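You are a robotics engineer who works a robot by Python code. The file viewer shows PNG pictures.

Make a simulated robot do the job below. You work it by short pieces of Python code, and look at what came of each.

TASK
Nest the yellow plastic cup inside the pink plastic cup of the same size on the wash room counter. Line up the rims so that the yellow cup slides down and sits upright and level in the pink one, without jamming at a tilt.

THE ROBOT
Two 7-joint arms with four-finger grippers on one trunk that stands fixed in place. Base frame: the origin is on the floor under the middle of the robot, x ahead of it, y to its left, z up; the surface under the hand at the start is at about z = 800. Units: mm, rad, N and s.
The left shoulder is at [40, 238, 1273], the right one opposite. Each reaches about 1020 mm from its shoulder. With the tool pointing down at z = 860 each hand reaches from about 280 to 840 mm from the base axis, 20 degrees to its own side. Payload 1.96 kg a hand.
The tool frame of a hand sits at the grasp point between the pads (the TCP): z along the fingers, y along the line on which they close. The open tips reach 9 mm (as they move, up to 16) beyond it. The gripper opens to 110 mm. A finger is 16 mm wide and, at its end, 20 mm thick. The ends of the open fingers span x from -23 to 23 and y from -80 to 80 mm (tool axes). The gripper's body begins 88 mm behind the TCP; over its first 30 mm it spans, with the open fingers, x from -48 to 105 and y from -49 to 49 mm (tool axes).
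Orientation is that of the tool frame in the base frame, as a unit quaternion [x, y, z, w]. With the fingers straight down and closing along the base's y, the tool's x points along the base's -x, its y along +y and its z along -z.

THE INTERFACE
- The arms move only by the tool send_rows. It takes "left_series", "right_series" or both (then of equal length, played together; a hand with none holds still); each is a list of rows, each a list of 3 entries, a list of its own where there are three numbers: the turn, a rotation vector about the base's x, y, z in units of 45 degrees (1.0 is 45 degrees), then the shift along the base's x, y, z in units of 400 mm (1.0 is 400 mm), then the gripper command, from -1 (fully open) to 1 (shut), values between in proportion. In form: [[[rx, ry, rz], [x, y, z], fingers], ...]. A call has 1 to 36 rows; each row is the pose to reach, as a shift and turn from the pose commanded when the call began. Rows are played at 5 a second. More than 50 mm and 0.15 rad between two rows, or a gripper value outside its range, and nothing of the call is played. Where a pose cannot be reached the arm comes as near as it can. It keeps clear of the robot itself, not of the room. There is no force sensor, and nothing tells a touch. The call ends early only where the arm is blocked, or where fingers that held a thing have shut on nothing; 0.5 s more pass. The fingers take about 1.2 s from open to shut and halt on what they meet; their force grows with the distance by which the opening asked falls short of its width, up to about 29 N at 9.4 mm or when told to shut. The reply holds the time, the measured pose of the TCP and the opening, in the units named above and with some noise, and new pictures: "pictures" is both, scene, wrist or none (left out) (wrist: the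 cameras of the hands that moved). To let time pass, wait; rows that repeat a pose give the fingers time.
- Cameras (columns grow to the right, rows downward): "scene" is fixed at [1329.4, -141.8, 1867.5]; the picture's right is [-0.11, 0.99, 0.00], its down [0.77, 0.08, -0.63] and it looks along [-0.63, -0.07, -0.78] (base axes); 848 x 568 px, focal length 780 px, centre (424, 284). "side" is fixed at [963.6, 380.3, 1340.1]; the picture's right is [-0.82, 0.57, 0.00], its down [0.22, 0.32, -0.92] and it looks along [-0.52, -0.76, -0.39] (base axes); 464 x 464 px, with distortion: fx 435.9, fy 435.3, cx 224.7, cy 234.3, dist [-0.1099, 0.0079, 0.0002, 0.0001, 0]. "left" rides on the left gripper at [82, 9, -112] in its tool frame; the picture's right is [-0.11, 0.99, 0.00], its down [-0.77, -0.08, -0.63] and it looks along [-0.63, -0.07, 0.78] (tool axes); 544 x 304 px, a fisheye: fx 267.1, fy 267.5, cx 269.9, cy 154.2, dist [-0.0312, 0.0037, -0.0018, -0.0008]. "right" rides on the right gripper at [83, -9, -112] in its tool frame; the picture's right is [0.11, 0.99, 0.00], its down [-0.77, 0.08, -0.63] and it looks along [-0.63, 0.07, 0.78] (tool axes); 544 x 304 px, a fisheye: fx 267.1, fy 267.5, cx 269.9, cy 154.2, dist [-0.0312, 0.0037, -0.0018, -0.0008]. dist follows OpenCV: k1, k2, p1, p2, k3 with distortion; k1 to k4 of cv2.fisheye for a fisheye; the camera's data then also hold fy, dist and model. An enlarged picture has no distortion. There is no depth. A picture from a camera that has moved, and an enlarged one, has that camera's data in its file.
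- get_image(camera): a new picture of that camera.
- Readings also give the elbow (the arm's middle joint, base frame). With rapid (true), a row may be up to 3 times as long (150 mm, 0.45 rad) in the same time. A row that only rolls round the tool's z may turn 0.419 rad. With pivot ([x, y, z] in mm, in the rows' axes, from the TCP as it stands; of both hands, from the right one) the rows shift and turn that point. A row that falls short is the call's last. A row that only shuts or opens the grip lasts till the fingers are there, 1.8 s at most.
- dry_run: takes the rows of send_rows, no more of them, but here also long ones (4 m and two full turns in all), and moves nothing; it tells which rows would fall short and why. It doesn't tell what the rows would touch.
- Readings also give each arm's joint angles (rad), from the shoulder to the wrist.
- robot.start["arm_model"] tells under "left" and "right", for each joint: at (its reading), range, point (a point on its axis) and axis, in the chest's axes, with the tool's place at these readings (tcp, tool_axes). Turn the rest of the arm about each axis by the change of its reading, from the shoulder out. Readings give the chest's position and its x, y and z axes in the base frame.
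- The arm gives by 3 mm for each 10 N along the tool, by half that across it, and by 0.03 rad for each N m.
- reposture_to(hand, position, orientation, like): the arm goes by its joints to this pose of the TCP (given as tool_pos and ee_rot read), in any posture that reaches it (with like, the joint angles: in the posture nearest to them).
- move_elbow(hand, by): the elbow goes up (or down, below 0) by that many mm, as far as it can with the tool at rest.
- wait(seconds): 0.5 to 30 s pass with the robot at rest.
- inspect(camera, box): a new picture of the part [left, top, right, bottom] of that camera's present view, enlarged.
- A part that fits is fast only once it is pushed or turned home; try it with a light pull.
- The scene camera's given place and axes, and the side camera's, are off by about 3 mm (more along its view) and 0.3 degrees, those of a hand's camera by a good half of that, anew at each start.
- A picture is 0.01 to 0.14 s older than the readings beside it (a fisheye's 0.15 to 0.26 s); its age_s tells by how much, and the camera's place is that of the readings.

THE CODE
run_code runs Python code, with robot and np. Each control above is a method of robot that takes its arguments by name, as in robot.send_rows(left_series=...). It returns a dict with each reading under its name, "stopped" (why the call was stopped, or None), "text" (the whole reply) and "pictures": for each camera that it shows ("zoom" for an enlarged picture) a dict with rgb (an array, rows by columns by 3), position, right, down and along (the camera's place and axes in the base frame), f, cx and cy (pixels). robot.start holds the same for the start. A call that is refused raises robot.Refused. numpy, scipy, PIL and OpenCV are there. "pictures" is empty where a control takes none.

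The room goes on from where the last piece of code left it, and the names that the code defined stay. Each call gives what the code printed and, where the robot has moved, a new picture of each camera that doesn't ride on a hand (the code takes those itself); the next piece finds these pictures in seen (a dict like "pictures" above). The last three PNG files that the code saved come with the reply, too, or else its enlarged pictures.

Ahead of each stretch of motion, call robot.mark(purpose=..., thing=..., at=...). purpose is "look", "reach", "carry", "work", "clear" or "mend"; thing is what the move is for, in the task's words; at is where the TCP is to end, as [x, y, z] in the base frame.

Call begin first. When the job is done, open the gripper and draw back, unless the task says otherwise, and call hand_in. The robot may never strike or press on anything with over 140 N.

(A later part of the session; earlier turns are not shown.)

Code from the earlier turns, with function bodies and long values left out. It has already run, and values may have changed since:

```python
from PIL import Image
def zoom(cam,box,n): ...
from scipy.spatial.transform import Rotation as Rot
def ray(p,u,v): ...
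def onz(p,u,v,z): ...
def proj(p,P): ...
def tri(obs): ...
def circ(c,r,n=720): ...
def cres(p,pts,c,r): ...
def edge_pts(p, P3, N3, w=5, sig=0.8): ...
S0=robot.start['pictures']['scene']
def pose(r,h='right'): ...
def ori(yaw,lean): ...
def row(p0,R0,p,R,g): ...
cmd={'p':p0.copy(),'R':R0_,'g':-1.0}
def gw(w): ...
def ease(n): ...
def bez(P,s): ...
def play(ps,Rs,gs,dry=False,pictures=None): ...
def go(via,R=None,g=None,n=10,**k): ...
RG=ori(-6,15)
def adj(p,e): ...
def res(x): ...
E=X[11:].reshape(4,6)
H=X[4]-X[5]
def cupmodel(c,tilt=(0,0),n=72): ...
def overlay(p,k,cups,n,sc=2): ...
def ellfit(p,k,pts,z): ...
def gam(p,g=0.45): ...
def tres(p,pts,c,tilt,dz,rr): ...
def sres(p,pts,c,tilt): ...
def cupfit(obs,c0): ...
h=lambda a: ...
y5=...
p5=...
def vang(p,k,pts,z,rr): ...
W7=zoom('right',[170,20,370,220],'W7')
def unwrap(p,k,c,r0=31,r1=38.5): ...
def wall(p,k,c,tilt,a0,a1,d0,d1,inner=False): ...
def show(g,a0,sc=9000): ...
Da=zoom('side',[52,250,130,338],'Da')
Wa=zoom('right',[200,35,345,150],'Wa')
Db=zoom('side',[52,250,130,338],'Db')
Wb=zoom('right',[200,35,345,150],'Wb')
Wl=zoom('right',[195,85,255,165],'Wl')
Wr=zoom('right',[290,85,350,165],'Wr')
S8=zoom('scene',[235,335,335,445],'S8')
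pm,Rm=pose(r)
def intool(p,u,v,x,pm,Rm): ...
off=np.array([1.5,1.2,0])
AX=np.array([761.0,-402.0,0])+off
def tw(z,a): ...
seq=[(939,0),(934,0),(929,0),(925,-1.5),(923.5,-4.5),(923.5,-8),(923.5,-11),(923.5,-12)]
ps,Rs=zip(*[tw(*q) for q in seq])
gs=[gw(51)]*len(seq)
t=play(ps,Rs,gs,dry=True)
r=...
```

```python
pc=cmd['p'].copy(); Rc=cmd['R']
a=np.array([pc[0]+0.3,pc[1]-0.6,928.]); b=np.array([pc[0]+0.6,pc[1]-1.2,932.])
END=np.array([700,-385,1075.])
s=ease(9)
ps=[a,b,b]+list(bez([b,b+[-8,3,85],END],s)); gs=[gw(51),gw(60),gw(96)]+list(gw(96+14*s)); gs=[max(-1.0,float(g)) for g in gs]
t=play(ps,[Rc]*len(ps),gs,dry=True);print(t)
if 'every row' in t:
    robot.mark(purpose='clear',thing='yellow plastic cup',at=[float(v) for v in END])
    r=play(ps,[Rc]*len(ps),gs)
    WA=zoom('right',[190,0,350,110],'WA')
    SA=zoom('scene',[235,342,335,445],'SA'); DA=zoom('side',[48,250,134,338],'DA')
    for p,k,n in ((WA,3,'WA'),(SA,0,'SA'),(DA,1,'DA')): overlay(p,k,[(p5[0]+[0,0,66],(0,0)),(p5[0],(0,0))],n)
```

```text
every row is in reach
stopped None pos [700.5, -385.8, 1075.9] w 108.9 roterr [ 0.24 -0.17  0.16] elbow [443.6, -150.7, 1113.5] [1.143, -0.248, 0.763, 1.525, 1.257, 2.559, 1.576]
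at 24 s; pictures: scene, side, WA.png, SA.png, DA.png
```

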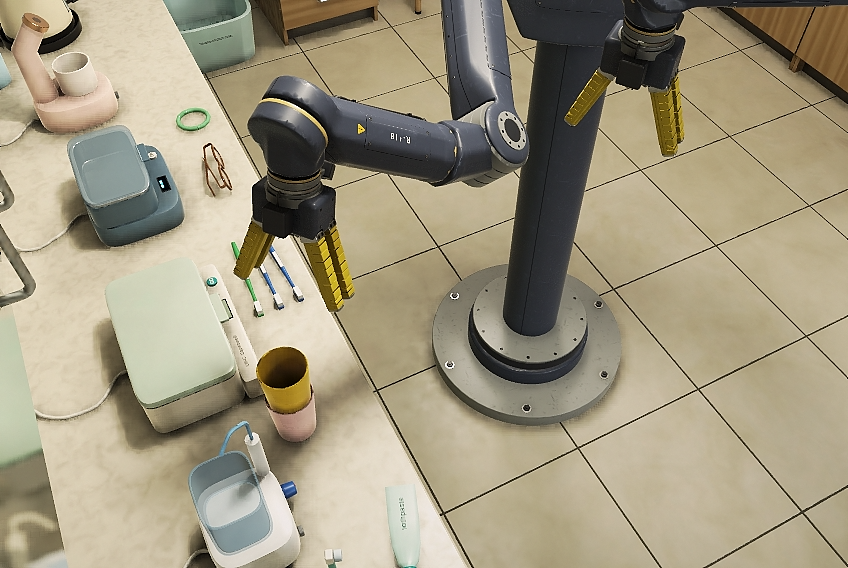

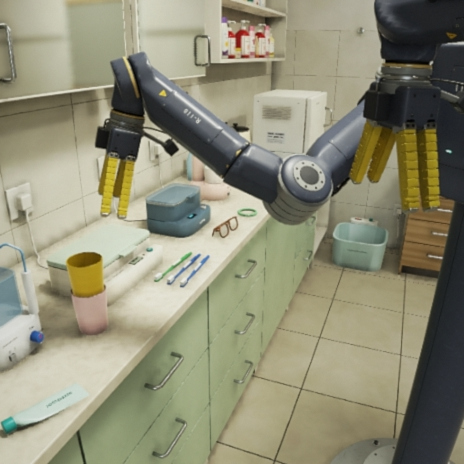

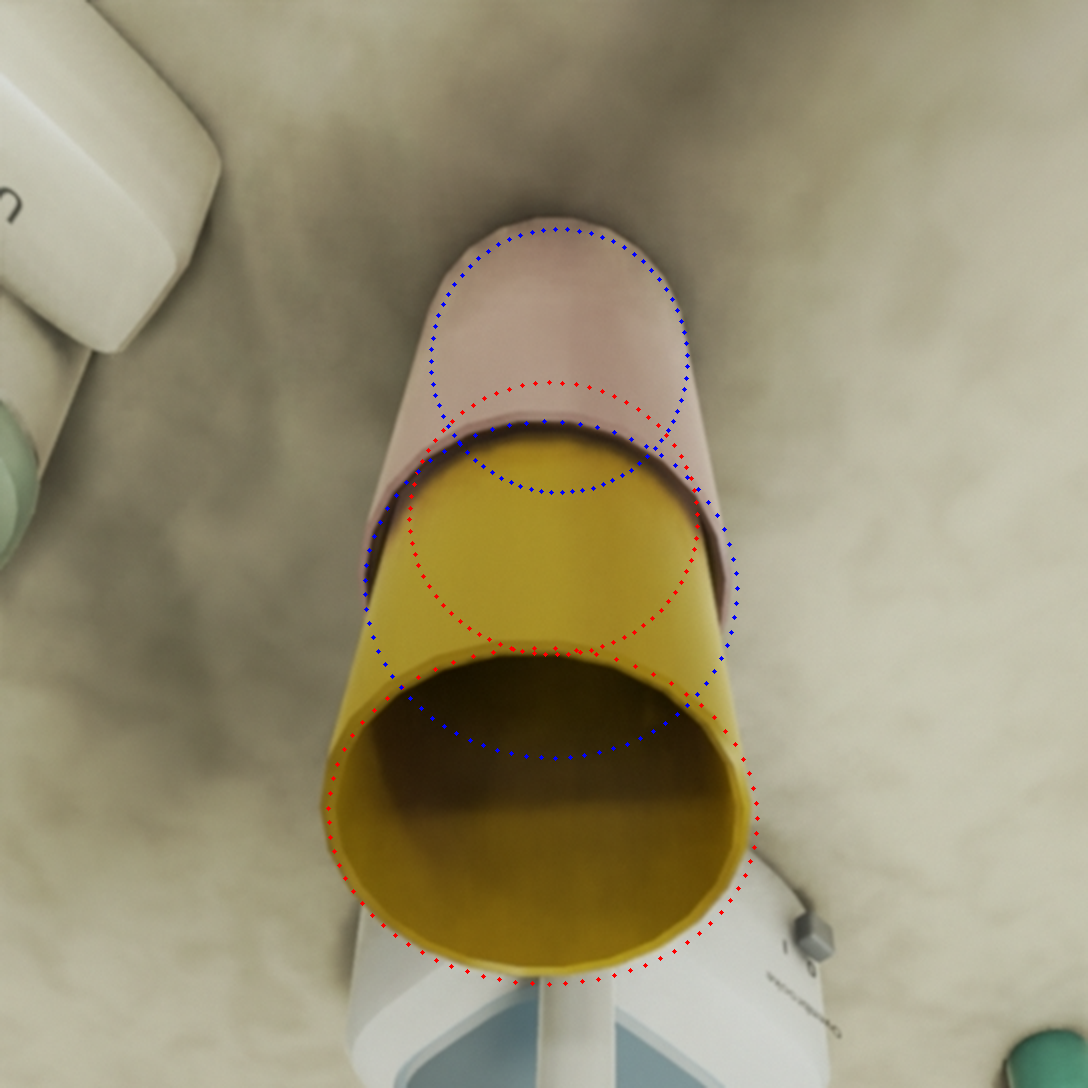

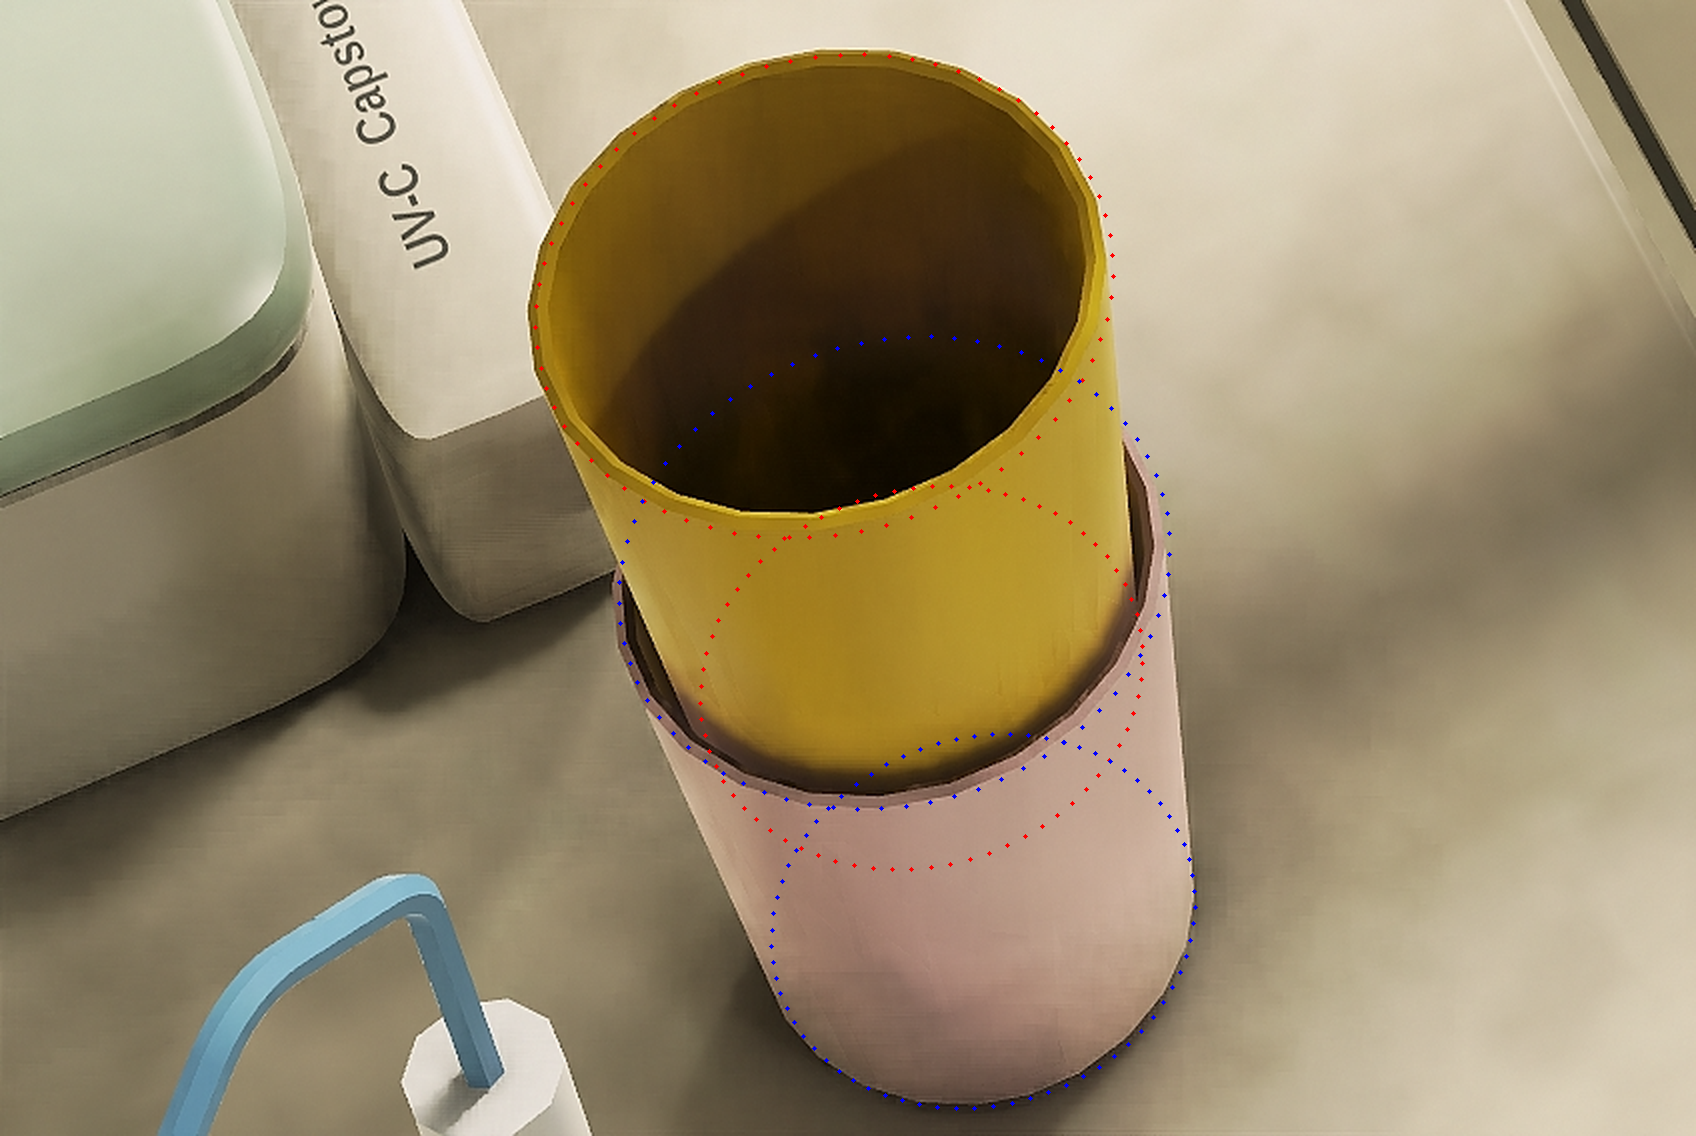

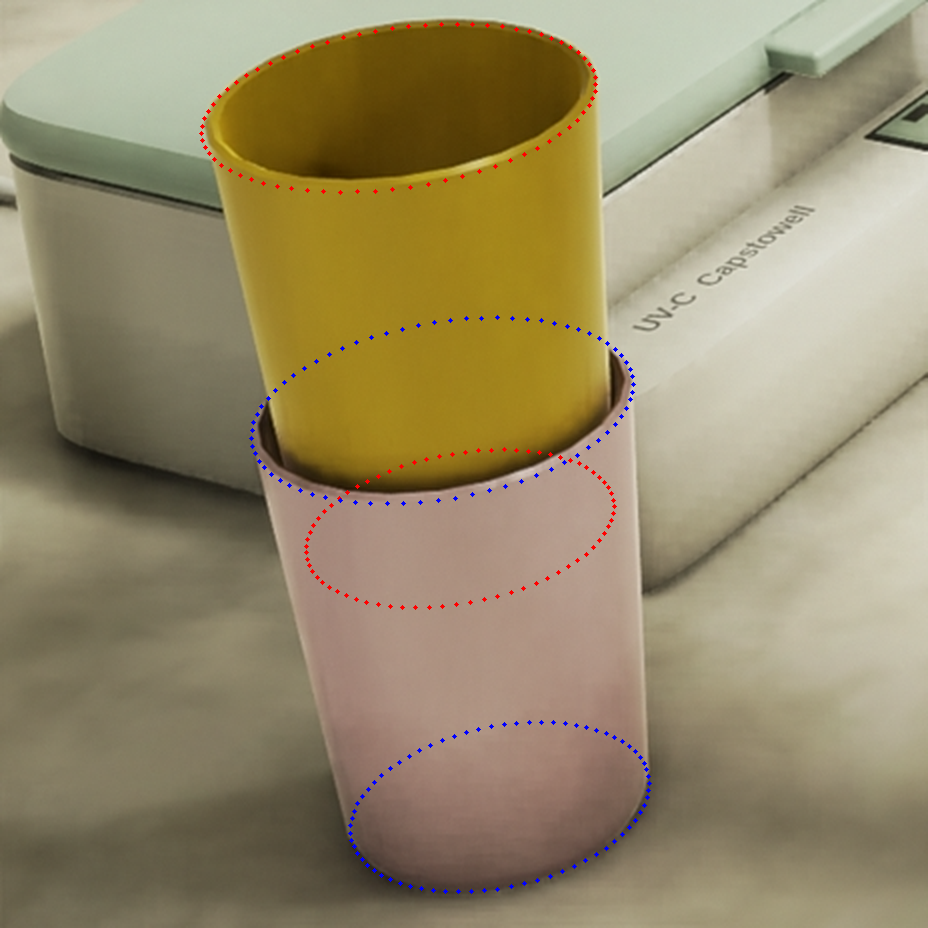

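```python
yA=cupfit([(SA,0,'r',h([(818,50),(893,50),(962,68),(1022,102),(1067,150),(1097,206),(1107,268),(1093,332),(1064,390),(1020,442),(960,487),(892,515),(815,531),(740,529),(668,509),(606,476),(560,428),(534,370),(528,310),(540,246),(571,186),(617,134),(678,91),(745,63)])),
 (DA,1,'r',h([(203,130),(215,103),(260,64),(330,35),(400,21),(470,19),(540,32),(585,56),(597,80),(583,114),(540,146),(480,171),(400,186),(320,188),(250,176),(215,156)])),
 (SA,0,'s',h([(600,517),(650,628),(1120,420),(1133,575)])),(DA,1,'s',h([(240,280),(278,440),(604,230),(610,380)]))],p5[0]+[0,0,66])
pA=cupfit([(SA,0,'r',h([(612,595),(621,656),(647,711),(688,757),(744,788),(810,805),(882,807),(956,791),(1026,761),(1083,722),(1128,668),(1156,610),(1165,546),(1155,486)])),
 (DA,1,'r',h([(253,432),(262,464),(300,489),(380,501),(470,491),(540,470),(600,436),(630,400),(630,368)])),
 (SA,0,'b',h([(785,1015),(818,1057),(866,1087),(922,1103),(970,1105),(1025,1097),(1080,1075),(1128,1041),(1163,996),(1188,942)])),
 (DA,1,'b',h([(350,838),(372,868),(415,887),(470,892),(535,880),(590,857),(632,820),(650,780)]))],p5[0])
print('rim offset',(yA[0]-pA[0]).round(1),'depth',round(H-(yA[0][2]-pA[0][2]),1))
Image.fromarray(np.hstack([S0['rgb'][:,:480],seen['scene']['rgb'][:,:480]])).resize((1440,852),Image.LANCZOS).save('cmp.png')
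```

```text
centre [ 761.6 -403.   960.4] tilt [-0.22  0.09] rms 0.26
centre [ 762.1 -402.9  894.1] tilt [0.24 0.02] rms 0.23
rim offset [-0.5 -0.1 66.3] depth 26.7
at 24 s; pictures: cmp.png
```

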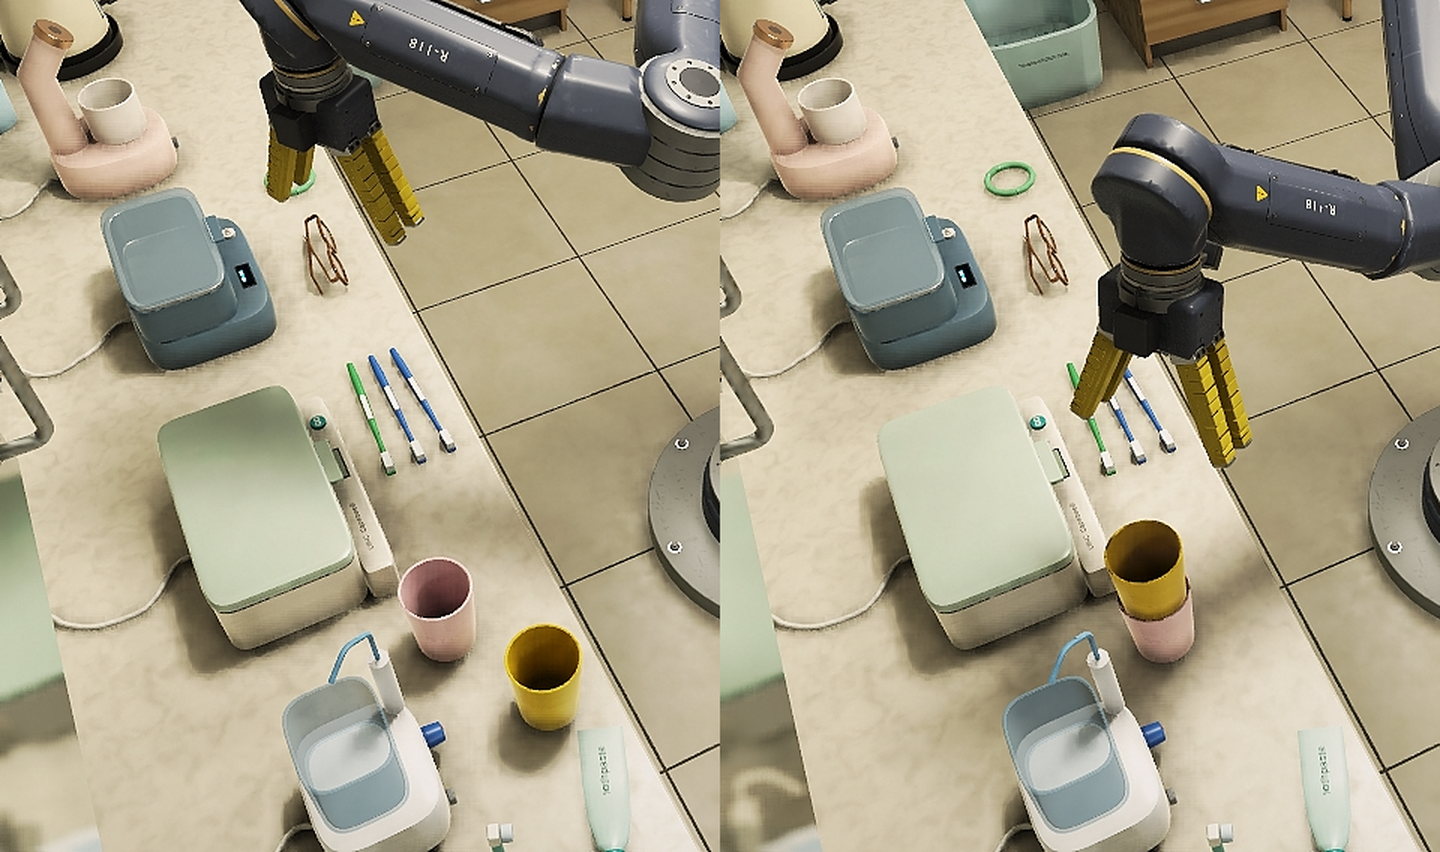

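Request:
hand_in()

```text
Handed in.
```

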